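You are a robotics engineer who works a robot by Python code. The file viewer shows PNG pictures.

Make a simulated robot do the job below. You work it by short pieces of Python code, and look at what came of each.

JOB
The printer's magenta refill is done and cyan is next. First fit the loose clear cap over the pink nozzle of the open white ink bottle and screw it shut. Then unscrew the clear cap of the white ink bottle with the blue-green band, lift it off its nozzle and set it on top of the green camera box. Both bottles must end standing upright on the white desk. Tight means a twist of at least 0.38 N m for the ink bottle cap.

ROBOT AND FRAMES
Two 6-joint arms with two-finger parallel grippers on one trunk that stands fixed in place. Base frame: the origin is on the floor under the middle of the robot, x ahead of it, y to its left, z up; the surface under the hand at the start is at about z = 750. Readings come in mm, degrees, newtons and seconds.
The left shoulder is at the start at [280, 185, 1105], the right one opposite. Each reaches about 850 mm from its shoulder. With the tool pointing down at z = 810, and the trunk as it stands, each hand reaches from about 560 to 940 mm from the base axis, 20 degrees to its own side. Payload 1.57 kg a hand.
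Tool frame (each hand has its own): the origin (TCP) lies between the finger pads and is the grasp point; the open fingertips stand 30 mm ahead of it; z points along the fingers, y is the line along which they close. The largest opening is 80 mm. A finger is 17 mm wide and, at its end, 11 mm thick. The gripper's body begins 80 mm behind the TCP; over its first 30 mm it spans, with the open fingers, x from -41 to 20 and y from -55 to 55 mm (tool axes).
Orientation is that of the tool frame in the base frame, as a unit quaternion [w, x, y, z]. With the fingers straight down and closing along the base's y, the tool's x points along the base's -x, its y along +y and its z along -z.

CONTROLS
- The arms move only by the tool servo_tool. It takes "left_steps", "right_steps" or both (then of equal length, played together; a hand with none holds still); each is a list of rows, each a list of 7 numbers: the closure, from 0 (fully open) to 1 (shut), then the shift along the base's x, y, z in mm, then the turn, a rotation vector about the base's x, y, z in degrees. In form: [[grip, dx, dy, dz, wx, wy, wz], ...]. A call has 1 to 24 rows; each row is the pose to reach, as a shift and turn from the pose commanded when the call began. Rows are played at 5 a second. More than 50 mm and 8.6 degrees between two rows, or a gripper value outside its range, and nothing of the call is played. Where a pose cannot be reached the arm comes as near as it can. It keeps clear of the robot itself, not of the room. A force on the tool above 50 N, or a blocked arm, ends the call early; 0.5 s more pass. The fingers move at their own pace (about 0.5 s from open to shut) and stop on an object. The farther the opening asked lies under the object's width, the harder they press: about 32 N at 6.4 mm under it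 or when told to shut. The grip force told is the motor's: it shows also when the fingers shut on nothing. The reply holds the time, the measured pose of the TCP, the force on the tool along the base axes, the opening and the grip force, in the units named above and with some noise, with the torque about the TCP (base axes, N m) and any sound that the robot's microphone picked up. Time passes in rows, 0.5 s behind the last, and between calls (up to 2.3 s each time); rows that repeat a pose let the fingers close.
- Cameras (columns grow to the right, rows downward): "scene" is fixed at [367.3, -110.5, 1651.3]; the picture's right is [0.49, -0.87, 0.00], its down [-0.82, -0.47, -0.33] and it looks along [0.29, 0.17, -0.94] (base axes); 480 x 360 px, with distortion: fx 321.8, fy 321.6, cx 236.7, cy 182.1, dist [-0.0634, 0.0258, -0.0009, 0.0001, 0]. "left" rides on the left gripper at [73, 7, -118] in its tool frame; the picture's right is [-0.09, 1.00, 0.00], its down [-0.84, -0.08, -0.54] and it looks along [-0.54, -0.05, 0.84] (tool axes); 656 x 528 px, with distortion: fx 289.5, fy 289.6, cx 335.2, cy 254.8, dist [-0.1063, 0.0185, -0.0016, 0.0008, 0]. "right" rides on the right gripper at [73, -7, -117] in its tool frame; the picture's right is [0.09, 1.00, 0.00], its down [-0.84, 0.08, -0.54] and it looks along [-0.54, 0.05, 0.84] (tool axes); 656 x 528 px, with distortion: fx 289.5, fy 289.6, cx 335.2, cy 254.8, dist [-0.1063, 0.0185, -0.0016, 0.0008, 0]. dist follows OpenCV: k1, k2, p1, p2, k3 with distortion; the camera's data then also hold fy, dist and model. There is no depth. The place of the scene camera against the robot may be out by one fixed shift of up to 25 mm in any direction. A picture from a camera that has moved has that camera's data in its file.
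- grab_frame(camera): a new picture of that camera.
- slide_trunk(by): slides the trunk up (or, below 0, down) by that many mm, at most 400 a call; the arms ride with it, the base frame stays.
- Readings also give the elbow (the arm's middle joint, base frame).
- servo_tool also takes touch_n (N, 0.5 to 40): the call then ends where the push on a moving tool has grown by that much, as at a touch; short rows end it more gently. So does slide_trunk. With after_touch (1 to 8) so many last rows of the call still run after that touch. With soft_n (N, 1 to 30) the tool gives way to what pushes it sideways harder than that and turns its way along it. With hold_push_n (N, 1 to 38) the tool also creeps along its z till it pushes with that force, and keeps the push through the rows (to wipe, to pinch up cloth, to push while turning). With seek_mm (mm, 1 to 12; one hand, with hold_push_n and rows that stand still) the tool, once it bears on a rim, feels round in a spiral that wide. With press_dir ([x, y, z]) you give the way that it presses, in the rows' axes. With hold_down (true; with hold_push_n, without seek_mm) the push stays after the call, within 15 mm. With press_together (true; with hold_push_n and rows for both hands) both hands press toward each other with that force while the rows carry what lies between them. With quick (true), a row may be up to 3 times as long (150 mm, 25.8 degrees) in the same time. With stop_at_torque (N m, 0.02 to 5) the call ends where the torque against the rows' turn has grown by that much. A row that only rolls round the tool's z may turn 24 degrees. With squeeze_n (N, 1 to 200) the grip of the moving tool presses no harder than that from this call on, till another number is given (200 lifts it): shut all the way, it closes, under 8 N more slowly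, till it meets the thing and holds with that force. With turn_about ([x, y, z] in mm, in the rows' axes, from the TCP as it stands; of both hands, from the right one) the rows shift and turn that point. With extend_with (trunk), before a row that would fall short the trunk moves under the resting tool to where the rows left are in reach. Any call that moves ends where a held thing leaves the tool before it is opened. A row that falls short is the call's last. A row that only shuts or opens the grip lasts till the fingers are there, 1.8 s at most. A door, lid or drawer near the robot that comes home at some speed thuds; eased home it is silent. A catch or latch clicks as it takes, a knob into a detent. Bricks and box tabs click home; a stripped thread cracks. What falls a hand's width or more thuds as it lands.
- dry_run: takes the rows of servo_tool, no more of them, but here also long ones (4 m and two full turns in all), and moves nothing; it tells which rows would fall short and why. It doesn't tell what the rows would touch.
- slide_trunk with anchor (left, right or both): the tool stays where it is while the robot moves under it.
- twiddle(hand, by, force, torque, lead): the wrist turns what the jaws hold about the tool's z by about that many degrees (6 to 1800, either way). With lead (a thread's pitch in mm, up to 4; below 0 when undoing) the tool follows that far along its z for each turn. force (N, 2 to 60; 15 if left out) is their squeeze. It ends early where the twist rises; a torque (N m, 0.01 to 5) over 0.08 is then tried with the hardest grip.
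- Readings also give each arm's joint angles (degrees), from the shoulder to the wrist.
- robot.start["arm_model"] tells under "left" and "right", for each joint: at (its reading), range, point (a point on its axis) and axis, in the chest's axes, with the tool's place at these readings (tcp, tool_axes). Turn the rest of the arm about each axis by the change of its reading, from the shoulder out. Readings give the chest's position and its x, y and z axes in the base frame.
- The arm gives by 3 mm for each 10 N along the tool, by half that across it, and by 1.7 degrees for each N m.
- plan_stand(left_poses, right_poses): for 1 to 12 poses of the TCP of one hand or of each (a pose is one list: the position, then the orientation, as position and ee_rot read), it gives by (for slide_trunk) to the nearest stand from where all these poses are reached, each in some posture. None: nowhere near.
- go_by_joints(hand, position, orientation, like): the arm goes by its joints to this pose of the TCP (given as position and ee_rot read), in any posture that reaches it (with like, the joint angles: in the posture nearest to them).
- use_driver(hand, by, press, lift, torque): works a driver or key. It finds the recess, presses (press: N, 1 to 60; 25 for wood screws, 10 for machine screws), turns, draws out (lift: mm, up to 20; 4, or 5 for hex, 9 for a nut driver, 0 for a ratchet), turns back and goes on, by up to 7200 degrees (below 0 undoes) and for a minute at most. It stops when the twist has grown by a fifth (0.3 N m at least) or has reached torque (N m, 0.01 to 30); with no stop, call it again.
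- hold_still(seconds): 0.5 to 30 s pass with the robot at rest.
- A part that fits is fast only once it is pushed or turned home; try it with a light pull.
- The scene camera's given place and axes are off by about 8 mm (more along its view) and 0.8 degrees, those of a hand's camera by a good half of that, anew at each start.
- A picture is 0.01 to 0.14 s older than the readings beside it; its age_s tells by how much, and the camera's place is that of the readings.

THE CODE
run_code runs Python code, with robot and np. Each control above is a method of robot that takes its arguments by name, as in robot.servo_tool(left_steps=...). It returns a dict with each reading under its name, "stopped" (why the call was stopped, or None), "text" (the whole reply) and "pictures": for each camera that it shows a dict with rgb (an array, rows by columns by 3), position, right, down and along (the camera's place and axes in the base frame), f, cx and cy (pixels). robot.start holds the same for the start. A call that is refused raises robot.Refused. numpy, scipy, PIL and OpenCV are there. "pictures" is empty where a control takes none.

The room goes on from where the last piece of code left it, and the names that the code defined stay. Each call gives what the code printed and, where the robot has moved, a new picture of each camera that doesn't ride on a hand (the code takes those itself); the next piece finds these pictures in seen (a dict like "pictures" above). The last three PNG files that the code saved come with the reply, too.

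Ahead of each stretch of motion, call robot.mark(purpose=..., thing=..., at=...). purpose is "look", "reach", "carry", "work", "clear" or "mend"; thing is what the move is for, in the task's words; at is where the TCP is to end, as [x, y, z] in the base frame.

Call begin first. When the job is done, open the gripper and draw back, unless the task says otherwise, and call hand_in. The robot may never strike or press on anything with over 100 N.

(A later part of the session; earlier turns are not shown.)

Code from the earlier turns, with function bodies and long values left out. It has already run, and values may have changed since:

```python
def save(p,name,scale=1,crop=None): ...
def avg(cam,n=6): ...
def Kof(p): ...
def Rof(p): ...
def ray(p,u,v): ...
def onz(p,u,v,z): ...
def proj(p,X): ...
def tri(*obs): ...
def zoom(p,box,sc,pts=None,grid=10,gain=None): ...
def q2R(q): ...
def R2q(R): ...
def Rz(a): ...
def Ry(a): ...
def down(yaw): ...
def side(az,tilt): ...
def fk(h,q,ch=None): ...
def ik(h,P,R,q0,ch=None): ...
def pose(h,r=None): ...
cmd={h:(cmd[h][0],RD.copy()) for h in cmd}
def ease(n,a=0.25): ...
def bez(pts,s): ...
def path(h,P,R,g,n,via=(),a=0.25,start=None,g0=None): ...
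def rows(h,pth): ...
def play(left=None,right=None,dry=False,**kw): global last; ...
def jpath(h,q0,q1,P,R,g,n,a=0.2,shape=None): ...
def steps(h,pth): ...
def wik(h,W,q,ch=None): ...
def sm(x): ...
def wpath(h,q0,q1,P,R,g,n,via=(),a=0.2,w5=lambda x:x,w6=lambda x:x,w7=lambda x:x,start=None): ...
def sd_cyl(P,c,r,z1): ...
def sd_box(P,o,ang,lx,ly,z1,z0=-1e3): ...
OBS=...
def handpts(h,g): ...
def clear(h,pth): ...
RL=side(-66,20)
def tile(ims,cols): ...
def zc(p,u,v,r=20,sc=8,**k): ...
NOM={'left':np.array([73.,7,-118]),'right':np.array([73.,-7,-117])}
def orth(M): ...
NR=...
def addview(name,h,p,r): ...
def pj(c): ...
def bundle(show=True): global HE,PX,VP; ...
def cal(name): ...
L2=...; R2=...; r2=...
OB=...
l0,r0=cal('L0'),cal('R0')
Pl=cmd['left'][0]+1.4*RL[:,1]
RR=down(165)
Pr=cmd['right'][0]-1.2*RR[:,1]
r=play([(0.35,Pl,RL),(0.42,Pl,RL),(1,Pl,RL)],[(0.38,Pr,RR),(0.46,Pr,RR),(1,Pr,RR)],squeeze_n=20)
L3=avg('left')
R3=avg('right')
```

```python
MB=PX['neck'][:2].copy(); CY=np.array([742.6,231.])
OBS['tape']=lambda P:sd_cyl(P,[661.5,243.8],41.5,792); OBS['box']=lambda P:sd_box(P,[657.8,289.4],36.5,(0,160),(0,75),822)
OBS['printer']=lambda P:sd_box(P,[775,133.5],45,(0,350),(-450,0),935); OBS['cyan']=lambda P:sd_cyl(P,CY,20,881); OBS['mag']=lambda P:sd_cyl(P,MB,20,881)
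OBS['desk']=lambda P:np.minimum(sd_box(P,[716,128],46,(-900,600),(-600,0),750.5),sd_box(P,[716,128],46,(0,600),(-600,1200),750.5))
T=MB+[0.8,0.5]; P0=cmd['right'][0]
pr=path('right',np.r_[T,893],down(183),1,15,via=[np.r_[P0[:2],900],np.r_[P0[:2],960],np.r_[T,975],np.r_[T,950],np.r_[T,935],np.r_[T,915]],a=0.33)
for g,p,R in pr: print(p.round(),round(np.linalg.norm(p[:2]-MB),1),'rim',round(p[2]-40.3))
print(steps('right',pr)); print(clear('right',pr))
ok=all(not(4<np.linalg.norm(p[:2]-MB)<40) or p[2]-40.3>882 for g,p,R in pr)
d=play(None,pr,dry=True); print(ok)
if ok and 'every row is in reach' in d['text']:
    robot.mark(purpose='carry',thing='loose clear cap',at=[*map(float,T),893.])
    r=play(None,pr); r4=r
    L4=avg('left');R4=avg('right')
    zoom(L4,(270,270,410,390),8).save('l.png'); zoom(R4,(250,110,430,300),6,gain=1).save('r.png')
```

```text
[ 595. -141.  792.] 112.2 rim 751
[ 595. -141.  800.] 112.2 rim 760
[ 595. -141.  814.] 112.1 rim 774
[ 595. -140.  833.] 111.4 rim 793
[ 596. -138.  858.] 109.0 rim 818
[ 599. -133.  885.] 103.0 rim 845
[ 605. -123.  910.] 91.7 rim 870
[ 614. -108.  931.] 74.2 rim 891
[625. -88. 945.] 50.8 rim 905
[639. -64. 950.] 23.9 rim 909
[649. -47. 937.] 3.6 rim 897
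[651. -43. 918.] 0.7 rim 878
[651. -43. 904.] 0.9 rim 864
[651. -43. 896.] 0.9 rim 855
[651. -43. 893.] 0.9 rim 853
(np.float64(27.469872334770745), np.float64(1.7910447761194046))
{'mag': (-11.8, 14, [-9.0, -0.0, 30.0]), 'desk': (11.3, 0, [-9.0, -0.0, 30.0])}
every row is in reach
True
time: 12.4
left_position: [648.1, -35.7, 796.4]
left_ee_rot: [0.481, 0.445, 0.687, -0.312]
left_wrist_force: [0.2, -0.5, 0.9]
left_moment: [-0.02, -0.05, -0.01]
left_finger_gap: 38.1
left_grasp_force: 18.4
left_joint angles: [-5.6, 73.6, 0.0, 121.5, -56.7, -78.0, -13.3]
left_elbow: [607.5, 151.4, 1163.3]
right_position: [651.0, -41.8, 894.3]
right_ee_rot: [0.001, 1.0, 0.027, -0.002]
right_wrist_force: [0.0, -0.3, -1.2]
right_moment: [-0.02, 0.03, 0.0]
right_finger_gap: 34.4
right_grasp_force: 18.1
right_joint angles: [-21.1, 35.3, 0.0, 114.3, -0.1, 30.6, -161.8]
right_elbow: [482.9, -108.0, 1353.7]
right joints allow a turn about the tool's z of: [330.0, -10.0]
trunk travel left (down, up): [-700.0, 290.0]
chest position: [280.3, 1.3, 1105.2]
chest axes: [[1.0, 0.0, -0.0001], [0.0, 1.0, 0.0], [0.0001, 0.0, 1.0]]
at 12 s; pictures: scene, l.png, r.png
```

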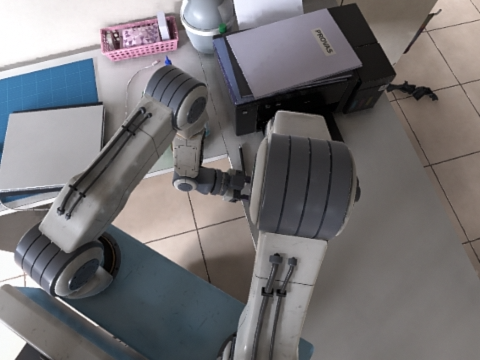

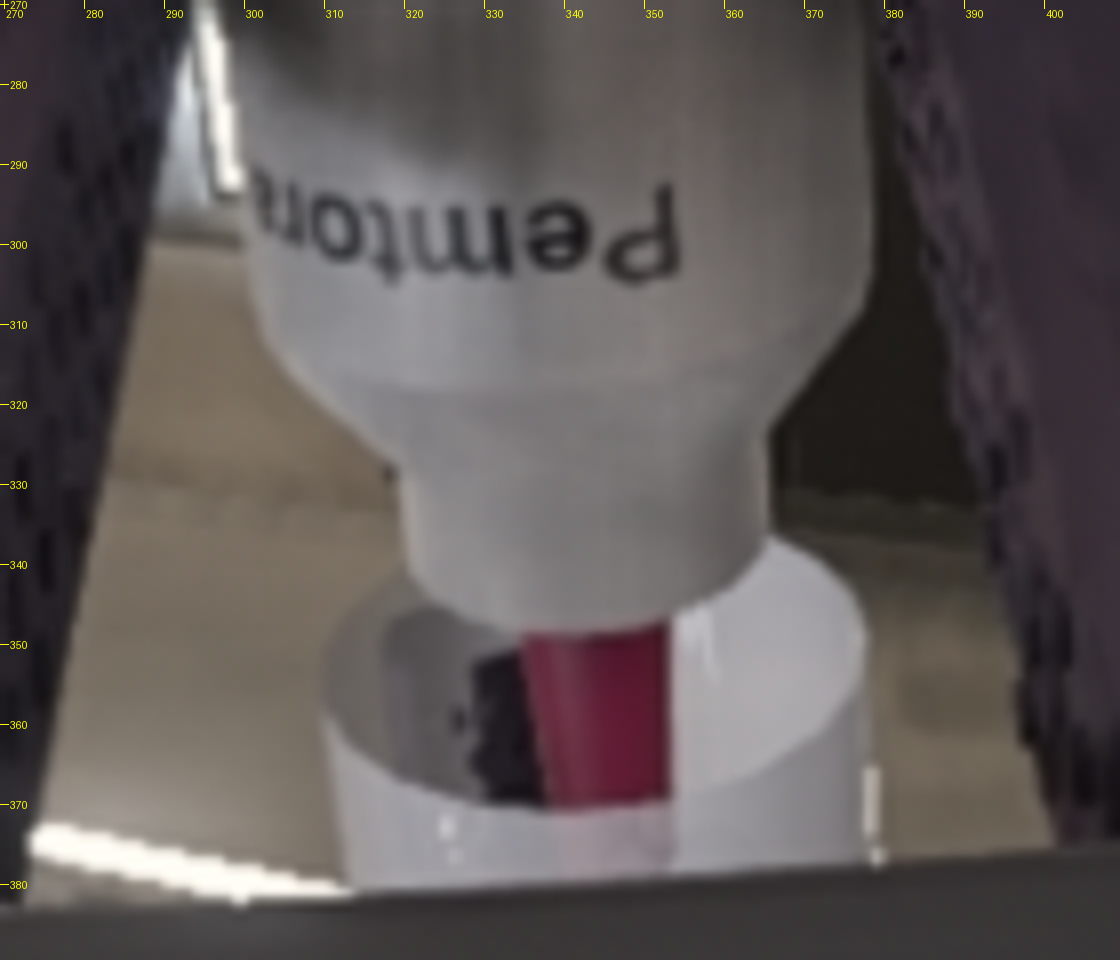

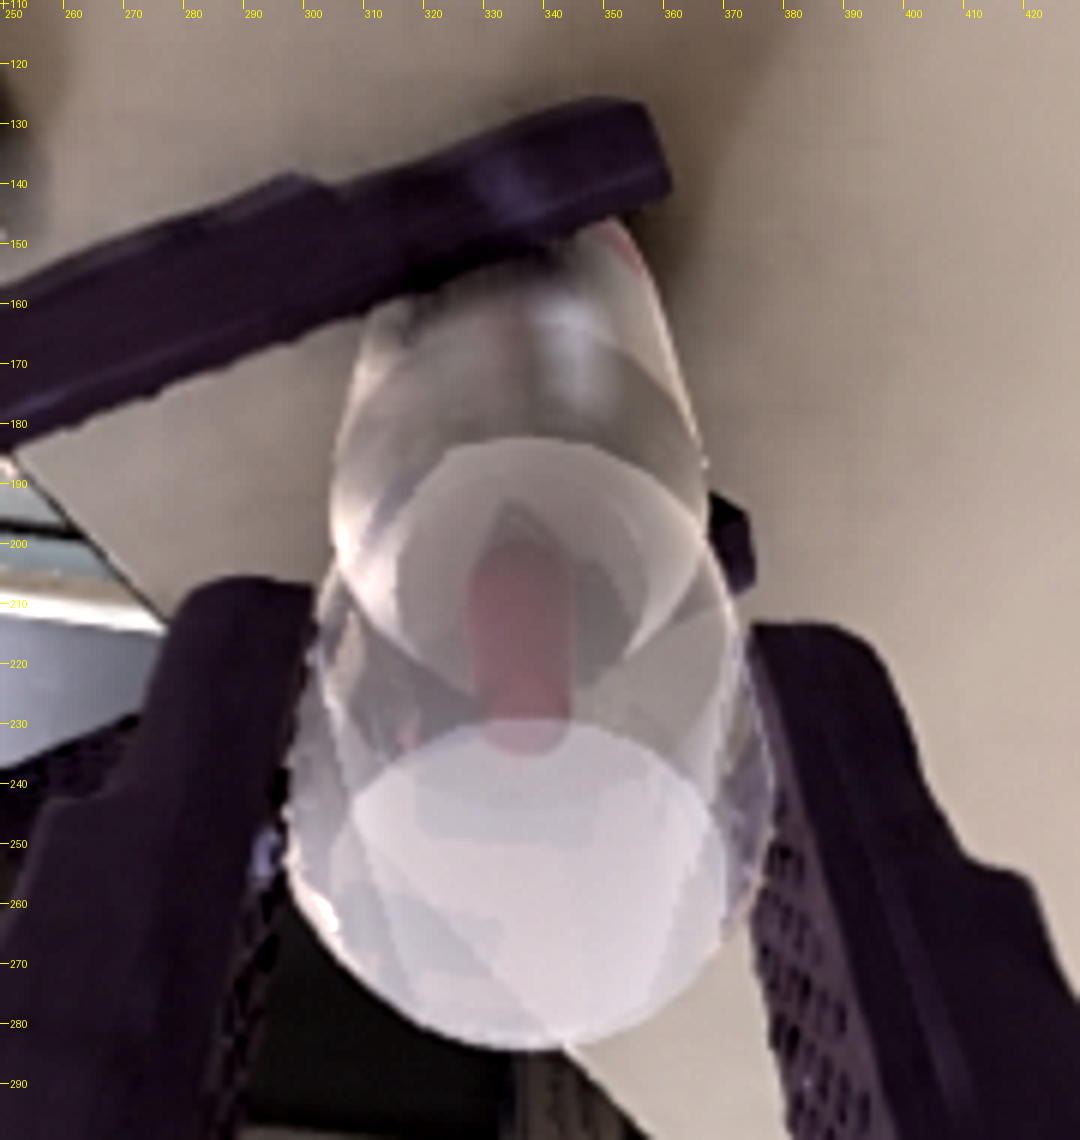

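```python
T=T+[0.2,0.5]; RR=down(183)
robot.mark(purpose='carry',thing='loose clear cap',at=[*map(float,T),880.])
pr=[(1,np.r_[T,z],RR) for z in (890,887,885,883.5,882,880.5,879,877.5,876)]
r=play(None,pr,touch_n=4); r5=r
L5=avg('left');R5=avg('right')
zoom(L5,(270,270,410,390),8).save('l.png'); zoom(R5,(250,110,430,300),5,gain=1).save('r.png')
```

```text
time: 14.6
left_position: [648.2, -35.7, 796.3]
left_ee_rot: [0.481, 0.446, 0.687, -0.313]
left_wrist_force: [1.0, -0.1, 0.4]
left_moment: [-0.04, -0.01, 0.0]
left_finger_gap: 38.1
left_grasp_force: 18.1
left_joint angles: [-5.6, 73.6, 0.0, 121.5, -56.8, -78.0, -13.3]
left_elbow: [607.5, 151.4, 1163.3]
right_position: [650.6, -42.1, 882.1]
right_ee_rot: [0.001, 1.0, 0.027, -0.002]
right_wrist_force: [0.1, -0.7, 1.3]
right_moment: [0.0, -0.01, -0.02]
right_finger_gap: 34.4
right_grasp_force: 18.4
right_joint angles: [-21.1, 37.1, 0.0, 114.1, 0.0, 29.0, -161.9]
right_elbow: [492.6, -104.5, 1343.6]
right joints allow a turn about the tool's z of: [330.0, -10.0]
trunk travel left (down, up): [-700.0, 290.0]
chest position: [280.3, 1.3, 1105.1]
chest axes: [[1.0, 0.0, 0.0], [0.0, 1.0, 0.0], [0.0, 0.0, 1.0]]
stopped in row 9 (right hand): the force on the tool changed by as much as was asked; the commanded pose now lies on the row's line, as far along as the tool got
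at 15 s; pictures: scene, l.png, r.png
```

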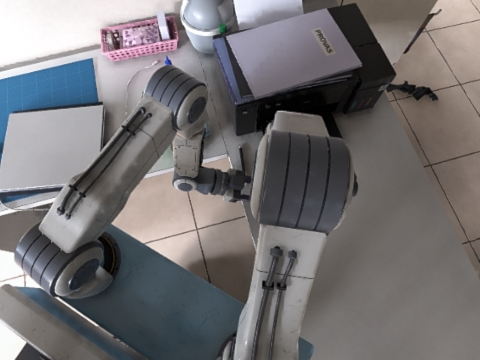

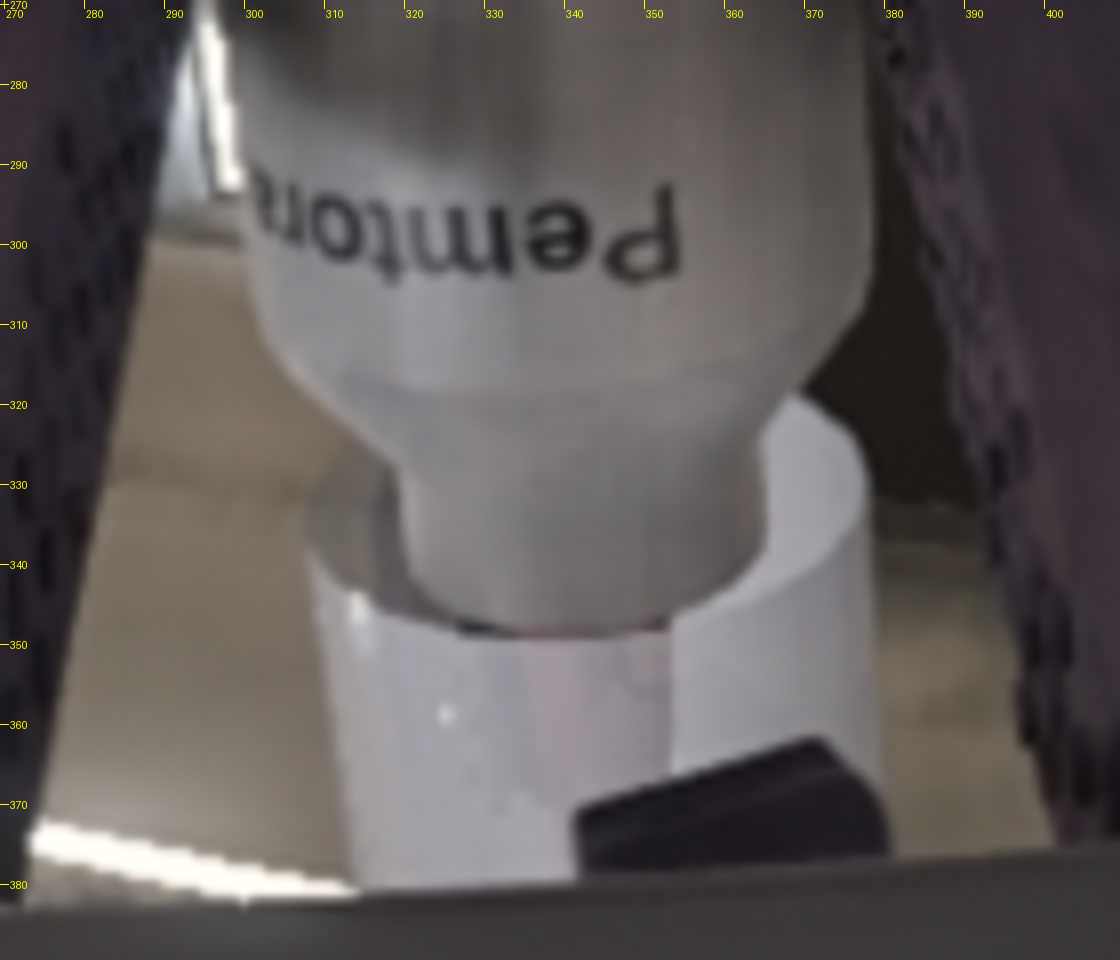

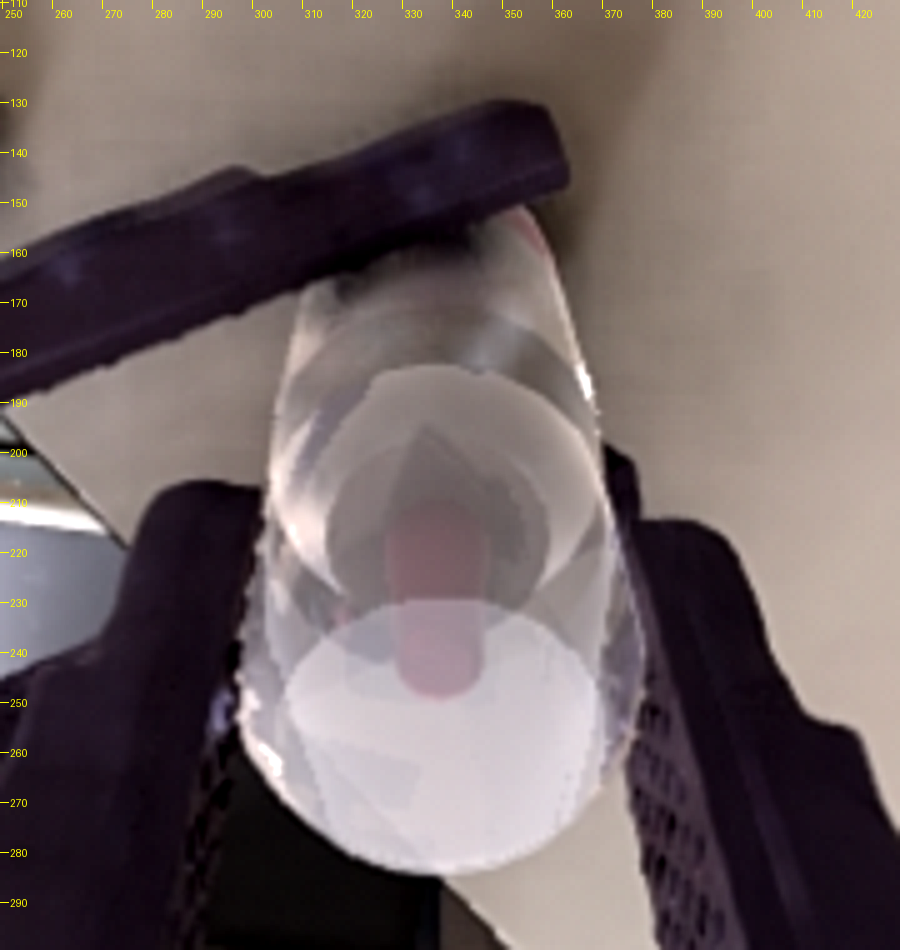

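```python
robot.mark(purpose='work',thing='clear cap of the magenta ink bottle',at=[*map(float,T),879.])
ang=[6,18,36,56,76,96,116,136,156,176,194,208,218]
rs=[[1,0,0,-1.0-3.0*a/360,0,0,-float(a)] for a in ang]
r=robot.servo_tool(left_steps=[[1,0,0,0,0,0,0]]*len(rs),right_steps=rs,squeeze_n=200,stop_at_torque=0.25); last=r; print(r['text'])
L6=avg('left');R6=avg('right')
zoom(L6,(260,130,420,390),4).save('l.png'); zoom(R6,(250,110,430,300),5,gain=1).save('r.png')
```

```text
time: 17.3
left_position: [648.0, -35.6, 796.3]
left_ee_rot: [0.483, 0.443, 0.689, -0.31]
left_wrist_force: [-0.7, -1.9, 2.0]
left_moment: [0.04, -0.02, 0.72]
left_finger_gap: 37.9
left_grasp_force: 31.8
left_joint angles: [-5.9, 73.8, 0.0, 121.9, -55.7, -78.6, -13.8]
left_elbow: [605.2, 152.5, 1163.3]
right_position: [649.6, -42.0, 880.0]
right_ee_rot: [0.001, -0.089, 0.996, 0.002]
right_wrist_force: [0.4, 1.5, 0.9]
right_moment: [0.06, -0.04, -0.72]
right_finger_gap: 33.3
right_grasp_force: 28.0
right_joint angles: [-21.0, 37.2, 0.0, 114.6, 0.1, 28.0, 10.8]
right_elbow: [490.6, -106.5, 1346.0]
left joints allow a turn about the tool's z of: [150.0, -180.0]
right joints allow a turn about the tool's z of: [160.0, -180.0]
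trunk travel left (down, up): [-700.0, 290.0]
chest position: [280.3, 1.3, 1105.2]
chest axes: [[1.0, 0.0, -0.0001], [0.0, 1.0, 0.0], [0.0001, 0.0, 1.0]]
stopped in row 12 (right hand): the torque grew by the amount asked; the commanded pose is now the measured one
at 17 s; pictures: scene, l.png, r.png
```

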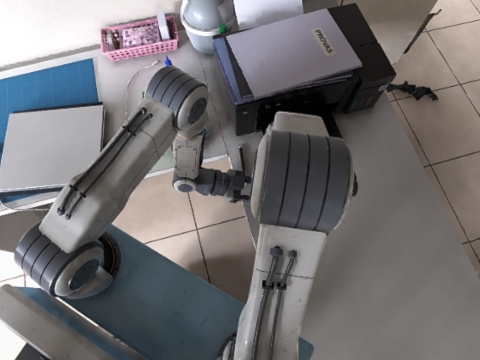

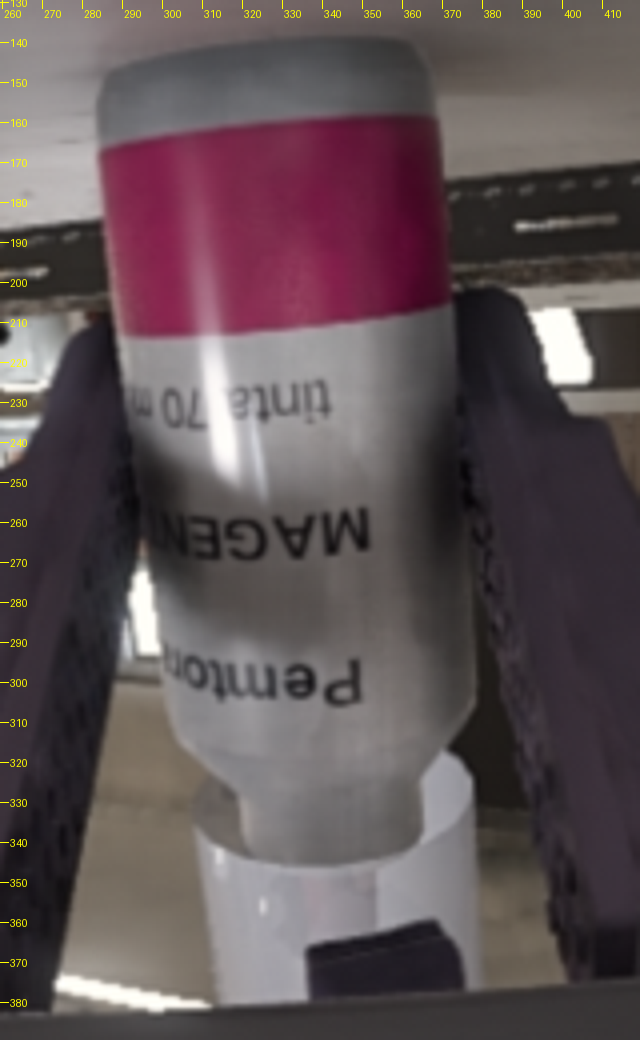

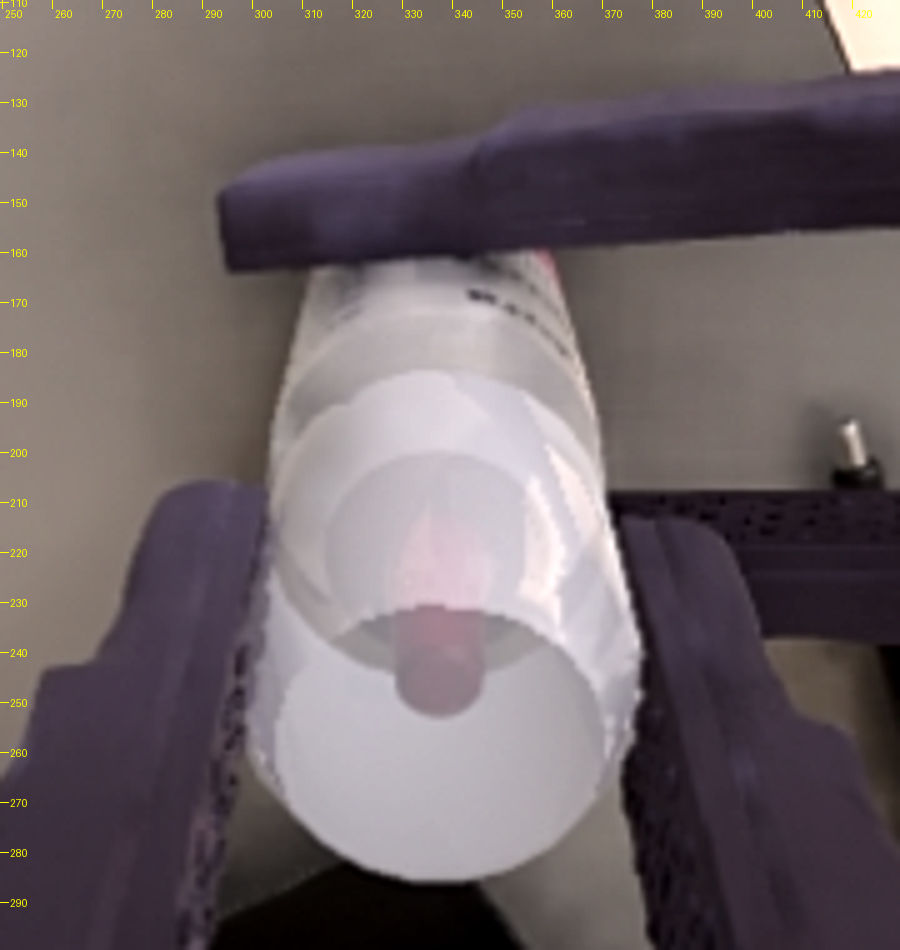

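```python
r6=r
def calp(h,p,r):
    P,R=pose(h,r); Rc=orth(Rof(p))@NR[h].T; Pc=p['position']-Rc@NOM[h]; P=(P+Pc)/2; Rt=orth(R+Rc)
    t,Rh=HE[h]; q=dict(p); q['position']=P+Rt@t; q['right'],q['down'],q['along']=(Rt@Rh).T; q['P']=P;q['R']=Rt; return q
def circ(c,r,z,n=40): a=np.linspace(0,2*np.pi,n,endpoint=False); return np.stack([c[0]+r*np.cos(a),c[1]+r*np.sin(a),np.full(n,z)],1)
from scipy.optimize import brentq
l6=calp('left',L6,r6); l5=calp('left',L5,r5); rr6=calp('right',R6,r6)
def zfit(p,c,rad,v,f): return round(brentq(lambda z:f(proj(p,circ(c,rad,z,90))[:,1])-v,760,940),1)
print('neck top',zfit(l5,MB,12.2,348.4,max),'rim at touch',zfit(l5,MB,18,349.4,max),'rim now',zfit(l6,MB,18,345.8,max))
print('cyan: top far',zfit(l0,CY,14.5,294.1,max),'top near',zfit(l0,CY,14.5,279.2,min),'tip',zfit(l0,CY,3,283.5,max),'neck',zfit(l0,CY,12.2,266.4,min),'rim',zfit(l0,CY,18,261.6,min))
def model(c,zr): return np.vstack([circ(c,18,zr),circ(c,14.5,zr+42.2),circ(c,12.2,846,24),circ(c,3,872,8),circ(c,19.5,778.5),circ(c,19.5,757)])
tile([zoom(l0,(315,230,370,300),10,gain=1),zoom(l0,(315,230,370,300),10,proj(l0,model(CY,839.5)),gain=1),zoom(r0,(575,265,640,325),10,gain=1),zoom(r0,(575,265,640,325),10,proj(r0,model(CY,839.5)),gain=1)],2).save('a.png')
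tile([zoom(l5,(295,300,390,385),7,gain=1),zoom(l6,(295,300,390,385),7,proj(l6,model(MB,839.5)),gain=1)],2).save('b.png')
save(R6,'r.png',2)
```

```text
neck top 845.4 rim at touch 842.4 rim now 841.2
cyan: top far 883.1 top near 882.8 tip 871.2 neck 846.6 rim 841.4
at 17 s; pictures: a.png, b.png, r.png
```

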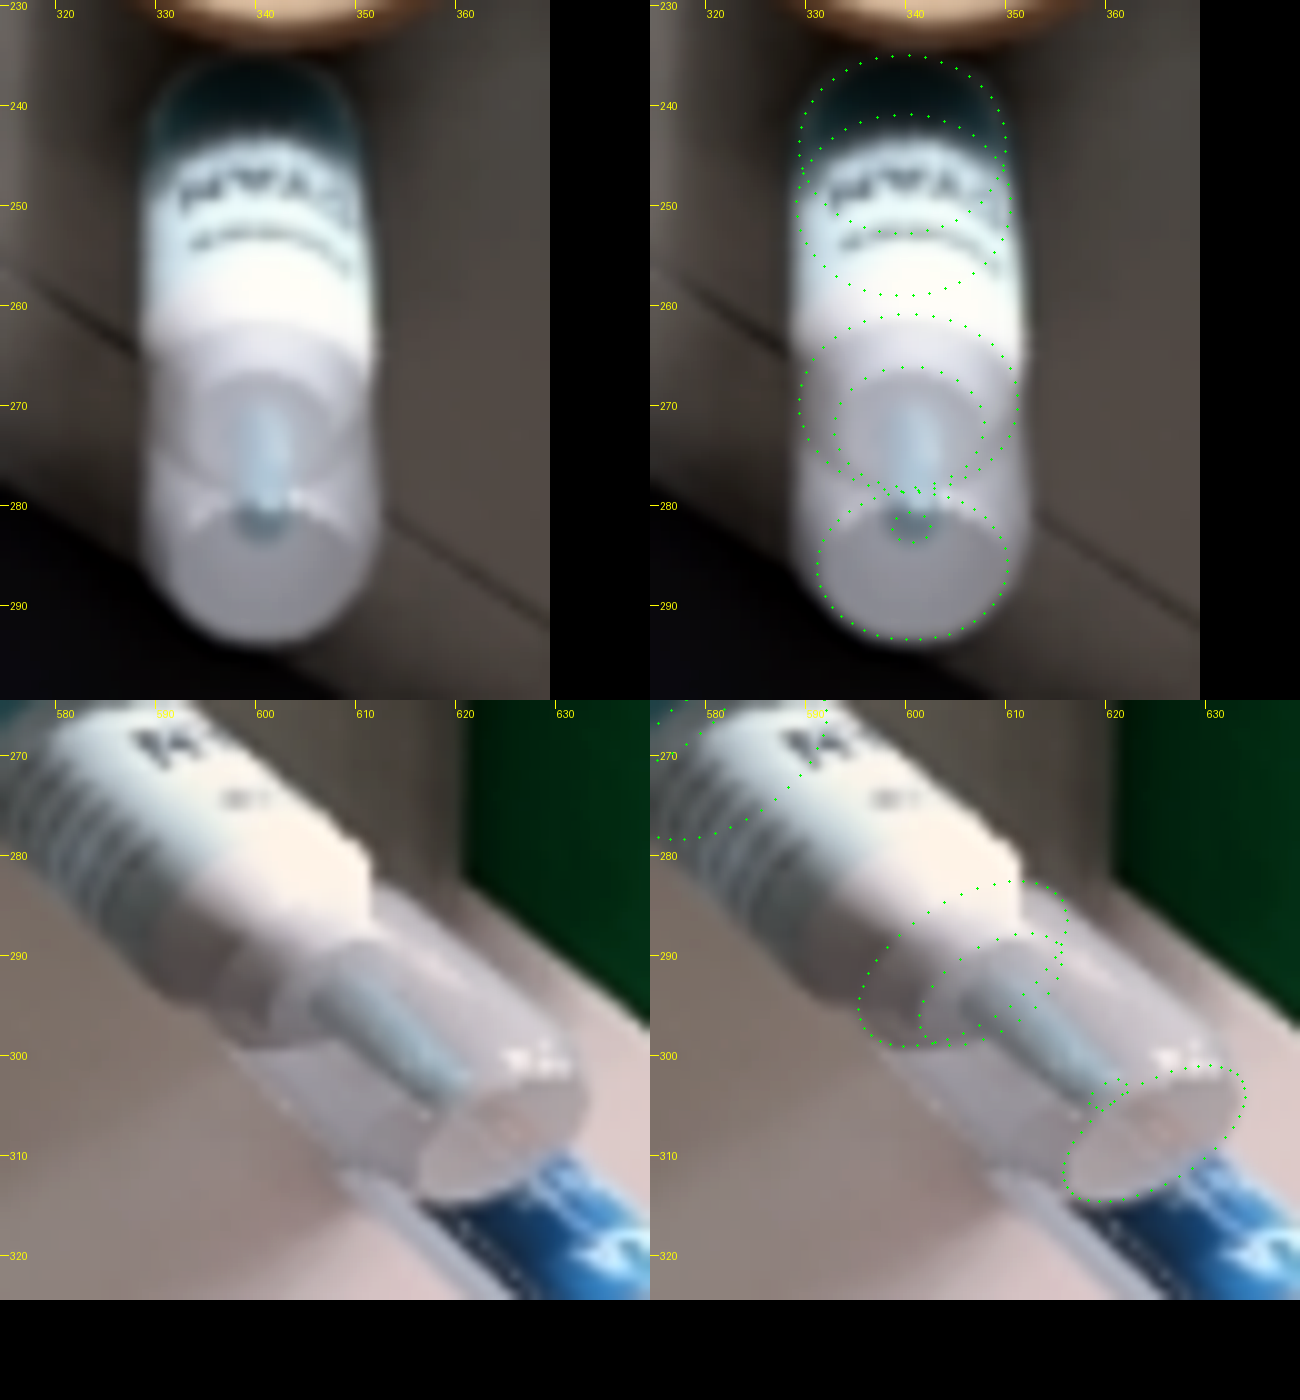

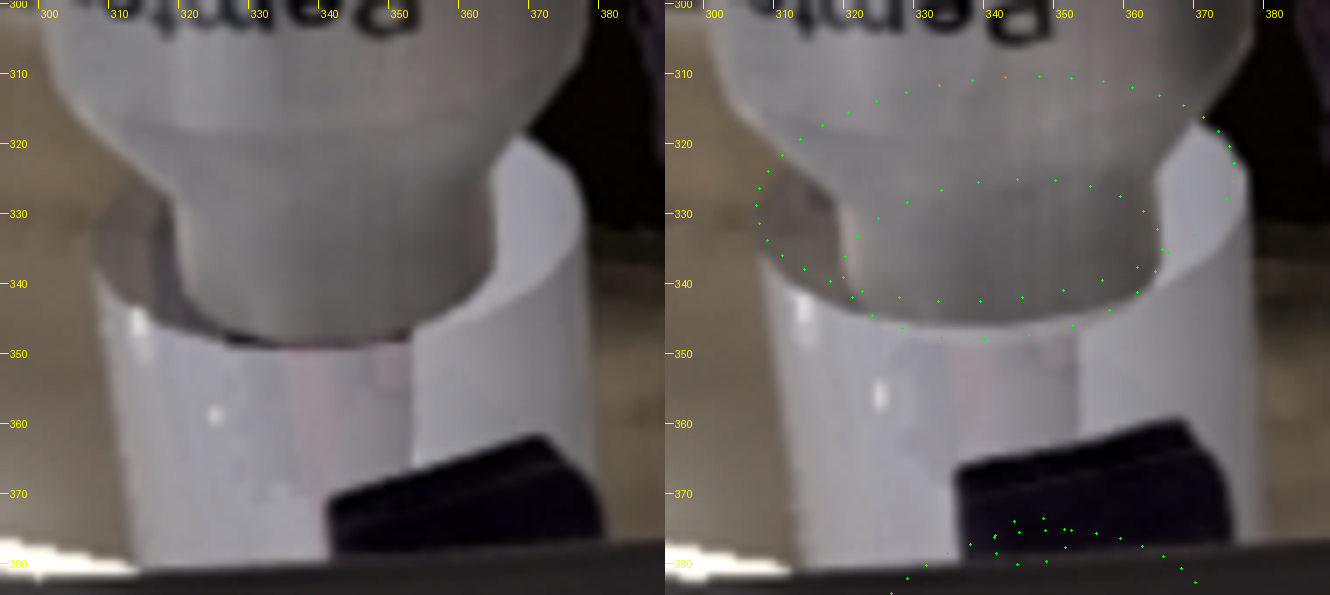

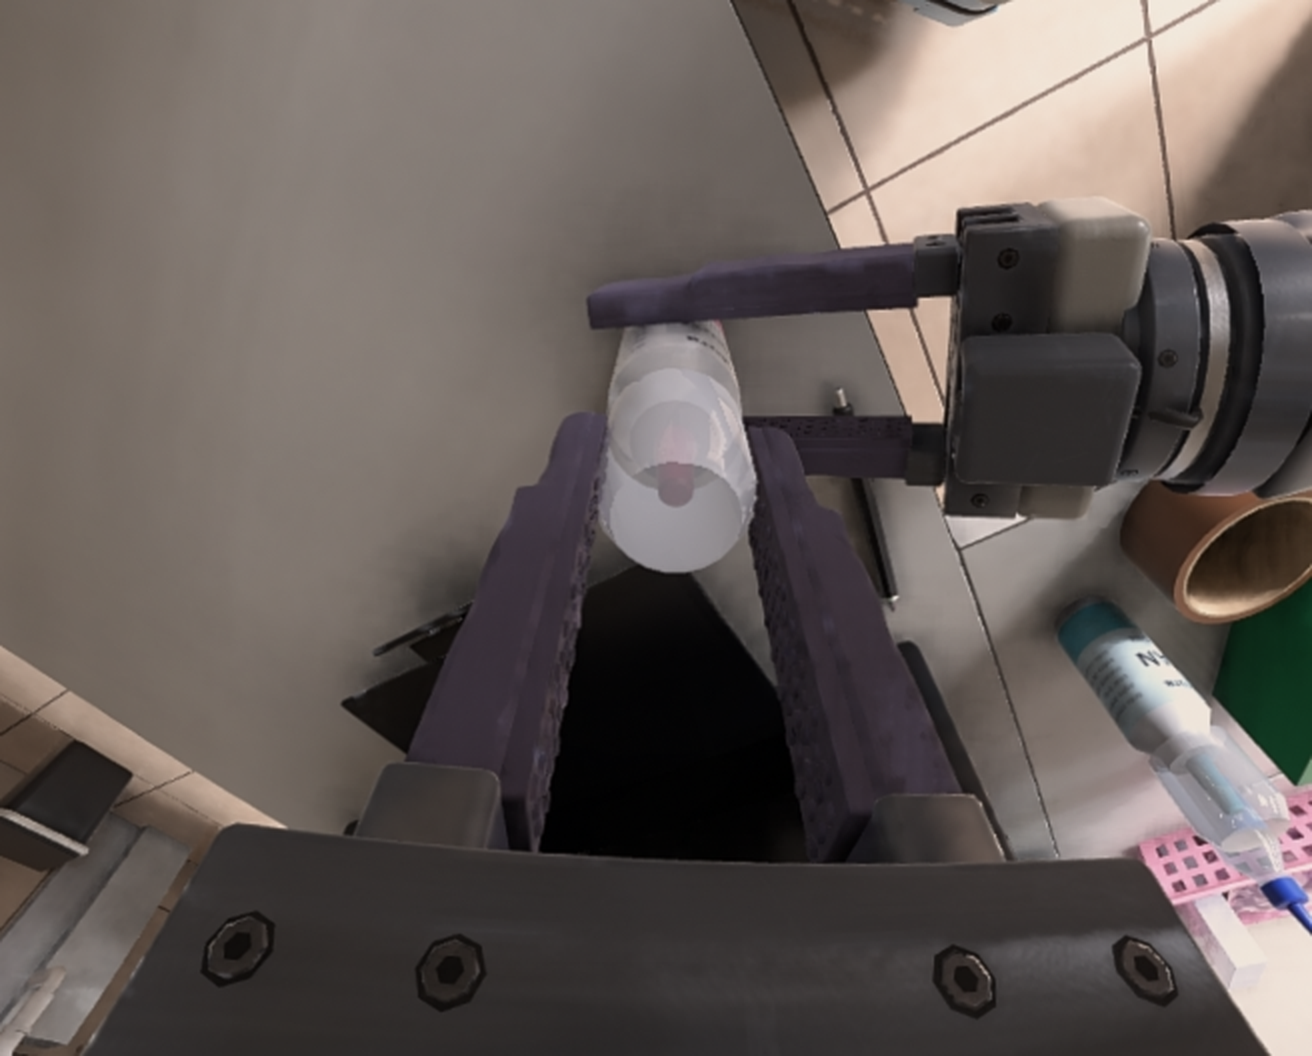

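```python
tile([zoom(rr6,(560,345,655,440),8,gain=1),zoom(rr6,(560,345,655,440),8,proj(rr6,model(CY,841.3)),gain=1)],2).save('a.png')
tile([zoom(rr6,(520,290,625,390),7,gain=1),zoom(rr6,(520,290,625,390),7,proj(rr6,model(CY,841.3)),gain=1)],2).save('b.png')
tile([zoom(rr6,(290,170,385,295),7,gain=1),zoom(rr6,(290,170,385,295),7,proj(rr6,model(rr6['P'],841.3-1.5)),gain=1)],2).save('c.png'); print(rr6['P'])
```

```text
[649.59284879 -42.51170961 879.40464572]
at 17 s; pictures: a.png, b.png, c.png
```

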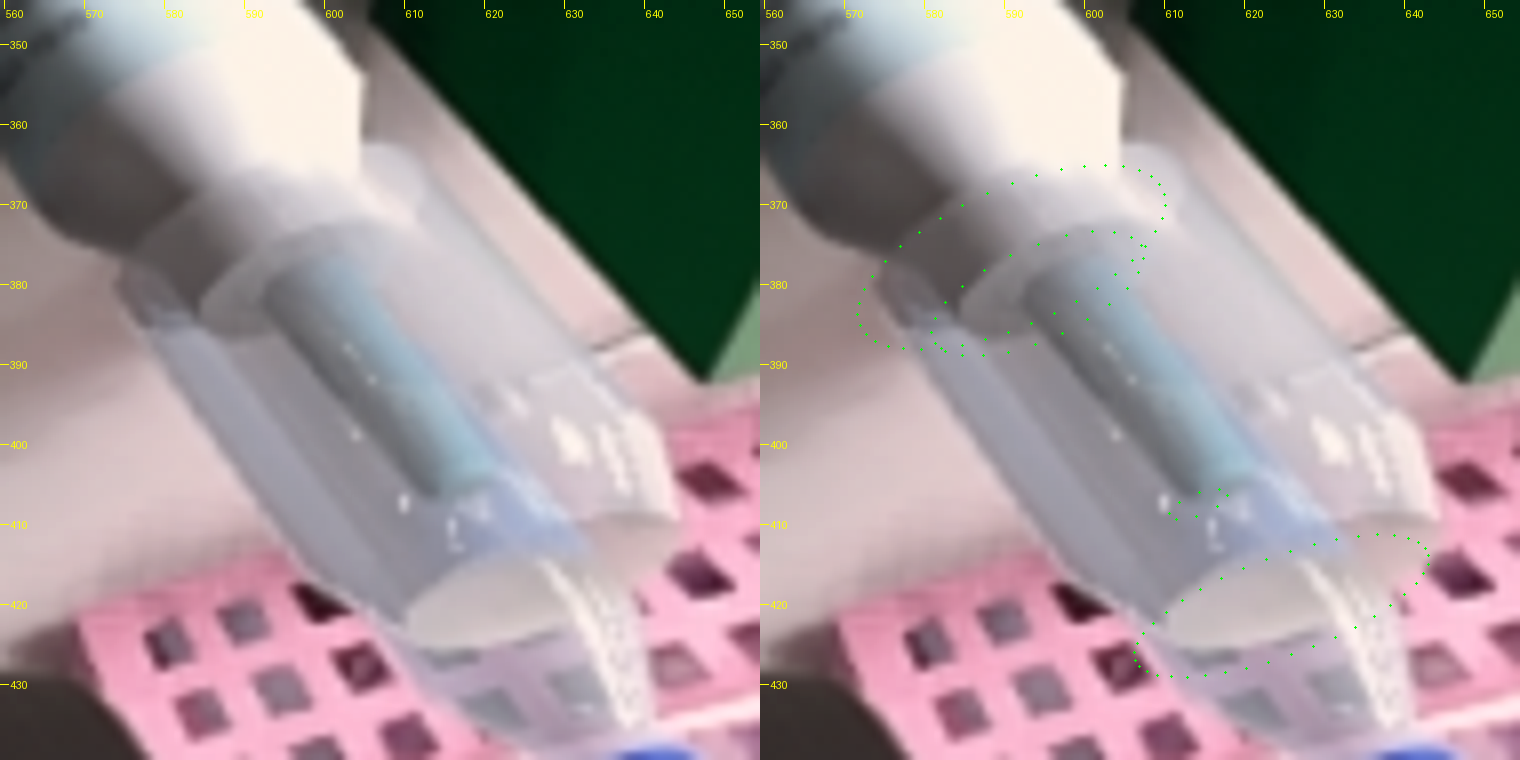

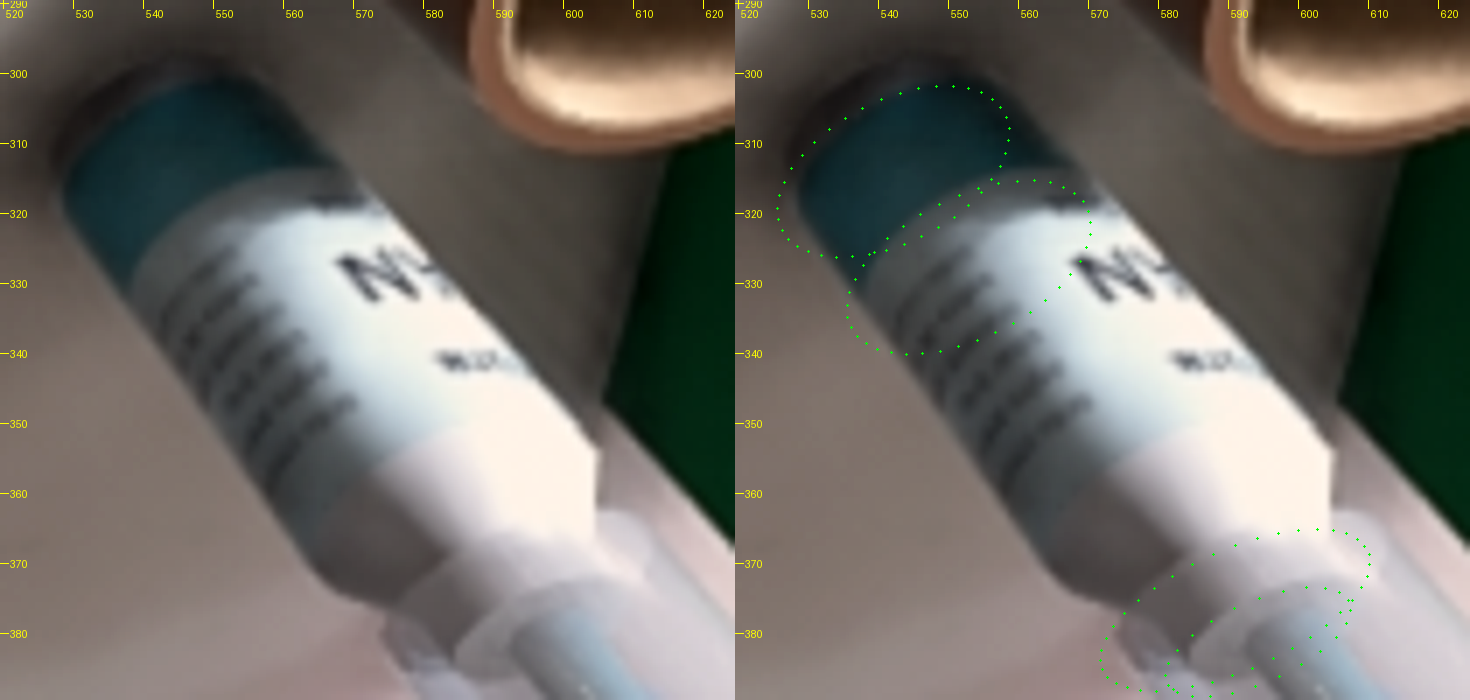

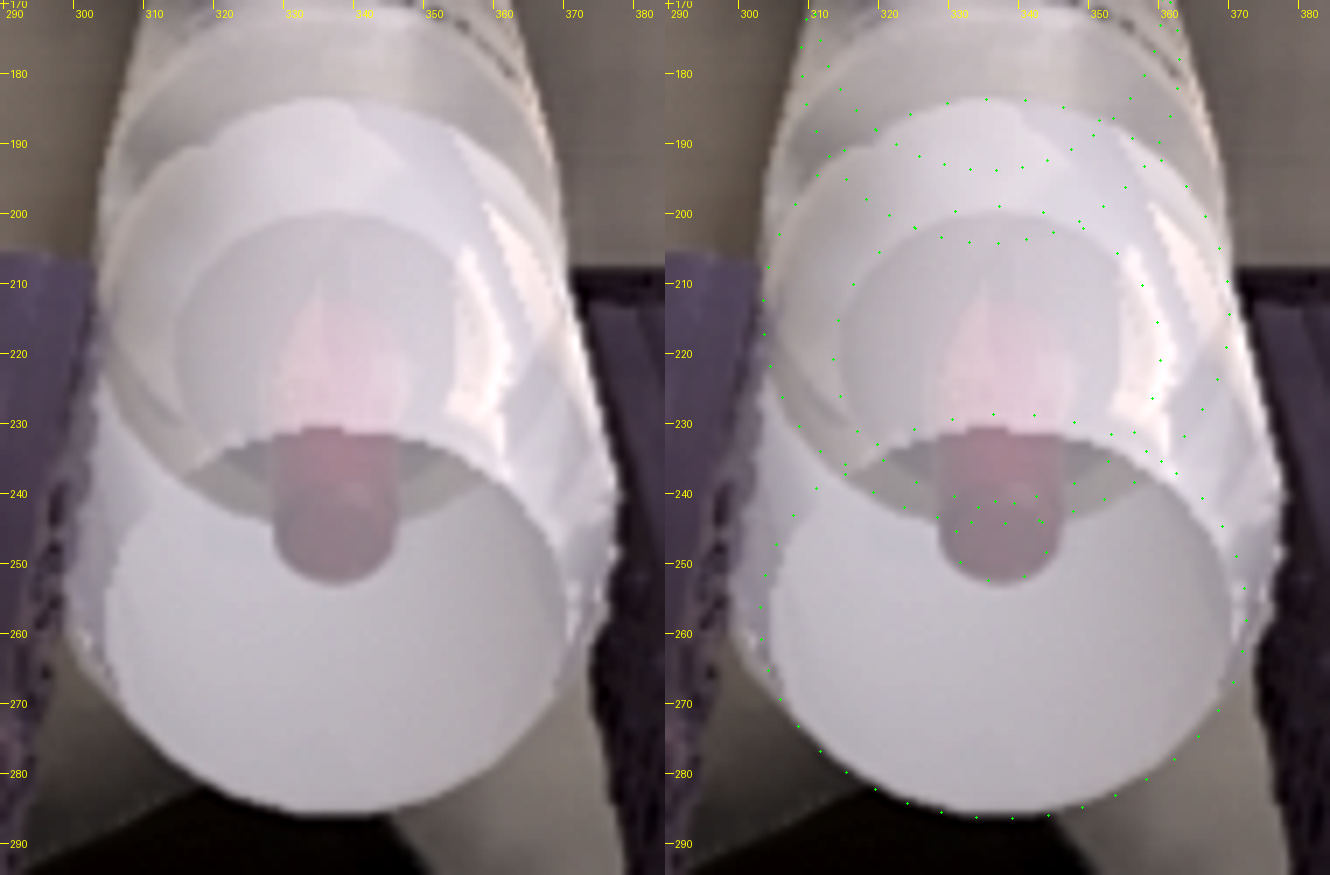

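```python
cmd['right']=(rr6['P'].copy(),rr6['R'].copy()); cmd['left']=(np.array([648.3,-35.9,797.]),RL)
Pr,Rr=cmd['right']; Pl=cmd['left'][0]
pr=[(0.4,Pr,Rr),(0.25,Pr,Rr)]+path('right',Pr+[0,0,62],Rr,0.2,6,g0=0.25,a=0.35)
pl=[(1,Pl,RL),(0.3,Pl,RL),(0.15,Pl,RL)]+path('left',Pl-62*RL[:,2]+[0,0,8],RL,0.12,5,g0=0.15,a=0.35)
print(steps('left',pl),steps('right',pr))
robot.mark(purpose='clear',thing='magenta ink bottle',at=list(map(float,pr[-1][1])))
r=play(pl,pr); r7=r
L7=avg('left');R7=avg('right')
zoom(L7,(250,80,430,330),4).save('l.png'); save(R7,'r.png',2)
print(cmd)
```

```text
(np.float64(20.052673789883027), np.float64(0.0)) (np.float64(15.85958485958497), np.float64(0.0))
time: 20.0
left_position: [623.4, 15.6, 825.0]
left_ee_rot: [0.481, 0.45, 0.683, -0.316]
left_wrist_force: [-0.1, 0.1, 1.0]
left_moment: [0.01, 0.02, 0.0]
left_finger_gap: 70.8
left_grasp_force: 0.1
left_joint angles: [5.7, 69.2, 0.0, 129.3, -67.3, -76.7, -18.1]
left_elbow: [599.1, 217.7, 1189.1]
right_position: [649.2, -42.4, 942.6]
right_ee_rot: [0.001, -0.107, 0.994, 0.001]
right_wrist_force: [-0.1, 1.0, -1.3]
right_moment: [0.03, 0.02, 0.02]
right_finger_gap: 63.5
right_grasp_force: 0.0
right_joint angles: [-21.1, 28.7, 0.0, 113.5, 0.1, 37.7, 8.7]
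right_elbow: [453.7, -120.8, 1376.1]
left joints allow a turn about the tool's z of: [150.0, -190.0]
right joints allow a turn about the tool's z of: [160.0, -180.0]
trunk travel left (down, up): [-700.0, 290.0]
chest position: [280.3, 1.3, 1105.1]
chest axes: [[1.0, -0.0001, -0.0001], [0.0001, 1.0, 0.0], [0.0001, 0.0, 1.0]]
{'left': (array([624.60313983,  17.32401937, 826.20524889]), array([[-0.13911212,  0.91354546,  0.38220742],
       [ 0.31245095,  0.40673664, -0.85845193],
       [-0.93969262,  0.        , -0.34202014]])), 'right': (array([649.59284879, -42.51170961, 941.40464572]), array([[-0.98412091, -0.17749529,  0.00120774],
       [-0.17749029,  0.98411656,  0.00343555],
       [-0.00179836,  0.00316663, -0.99999337]]))}
at 20 s; pictures: scene, l.png, r.png
```

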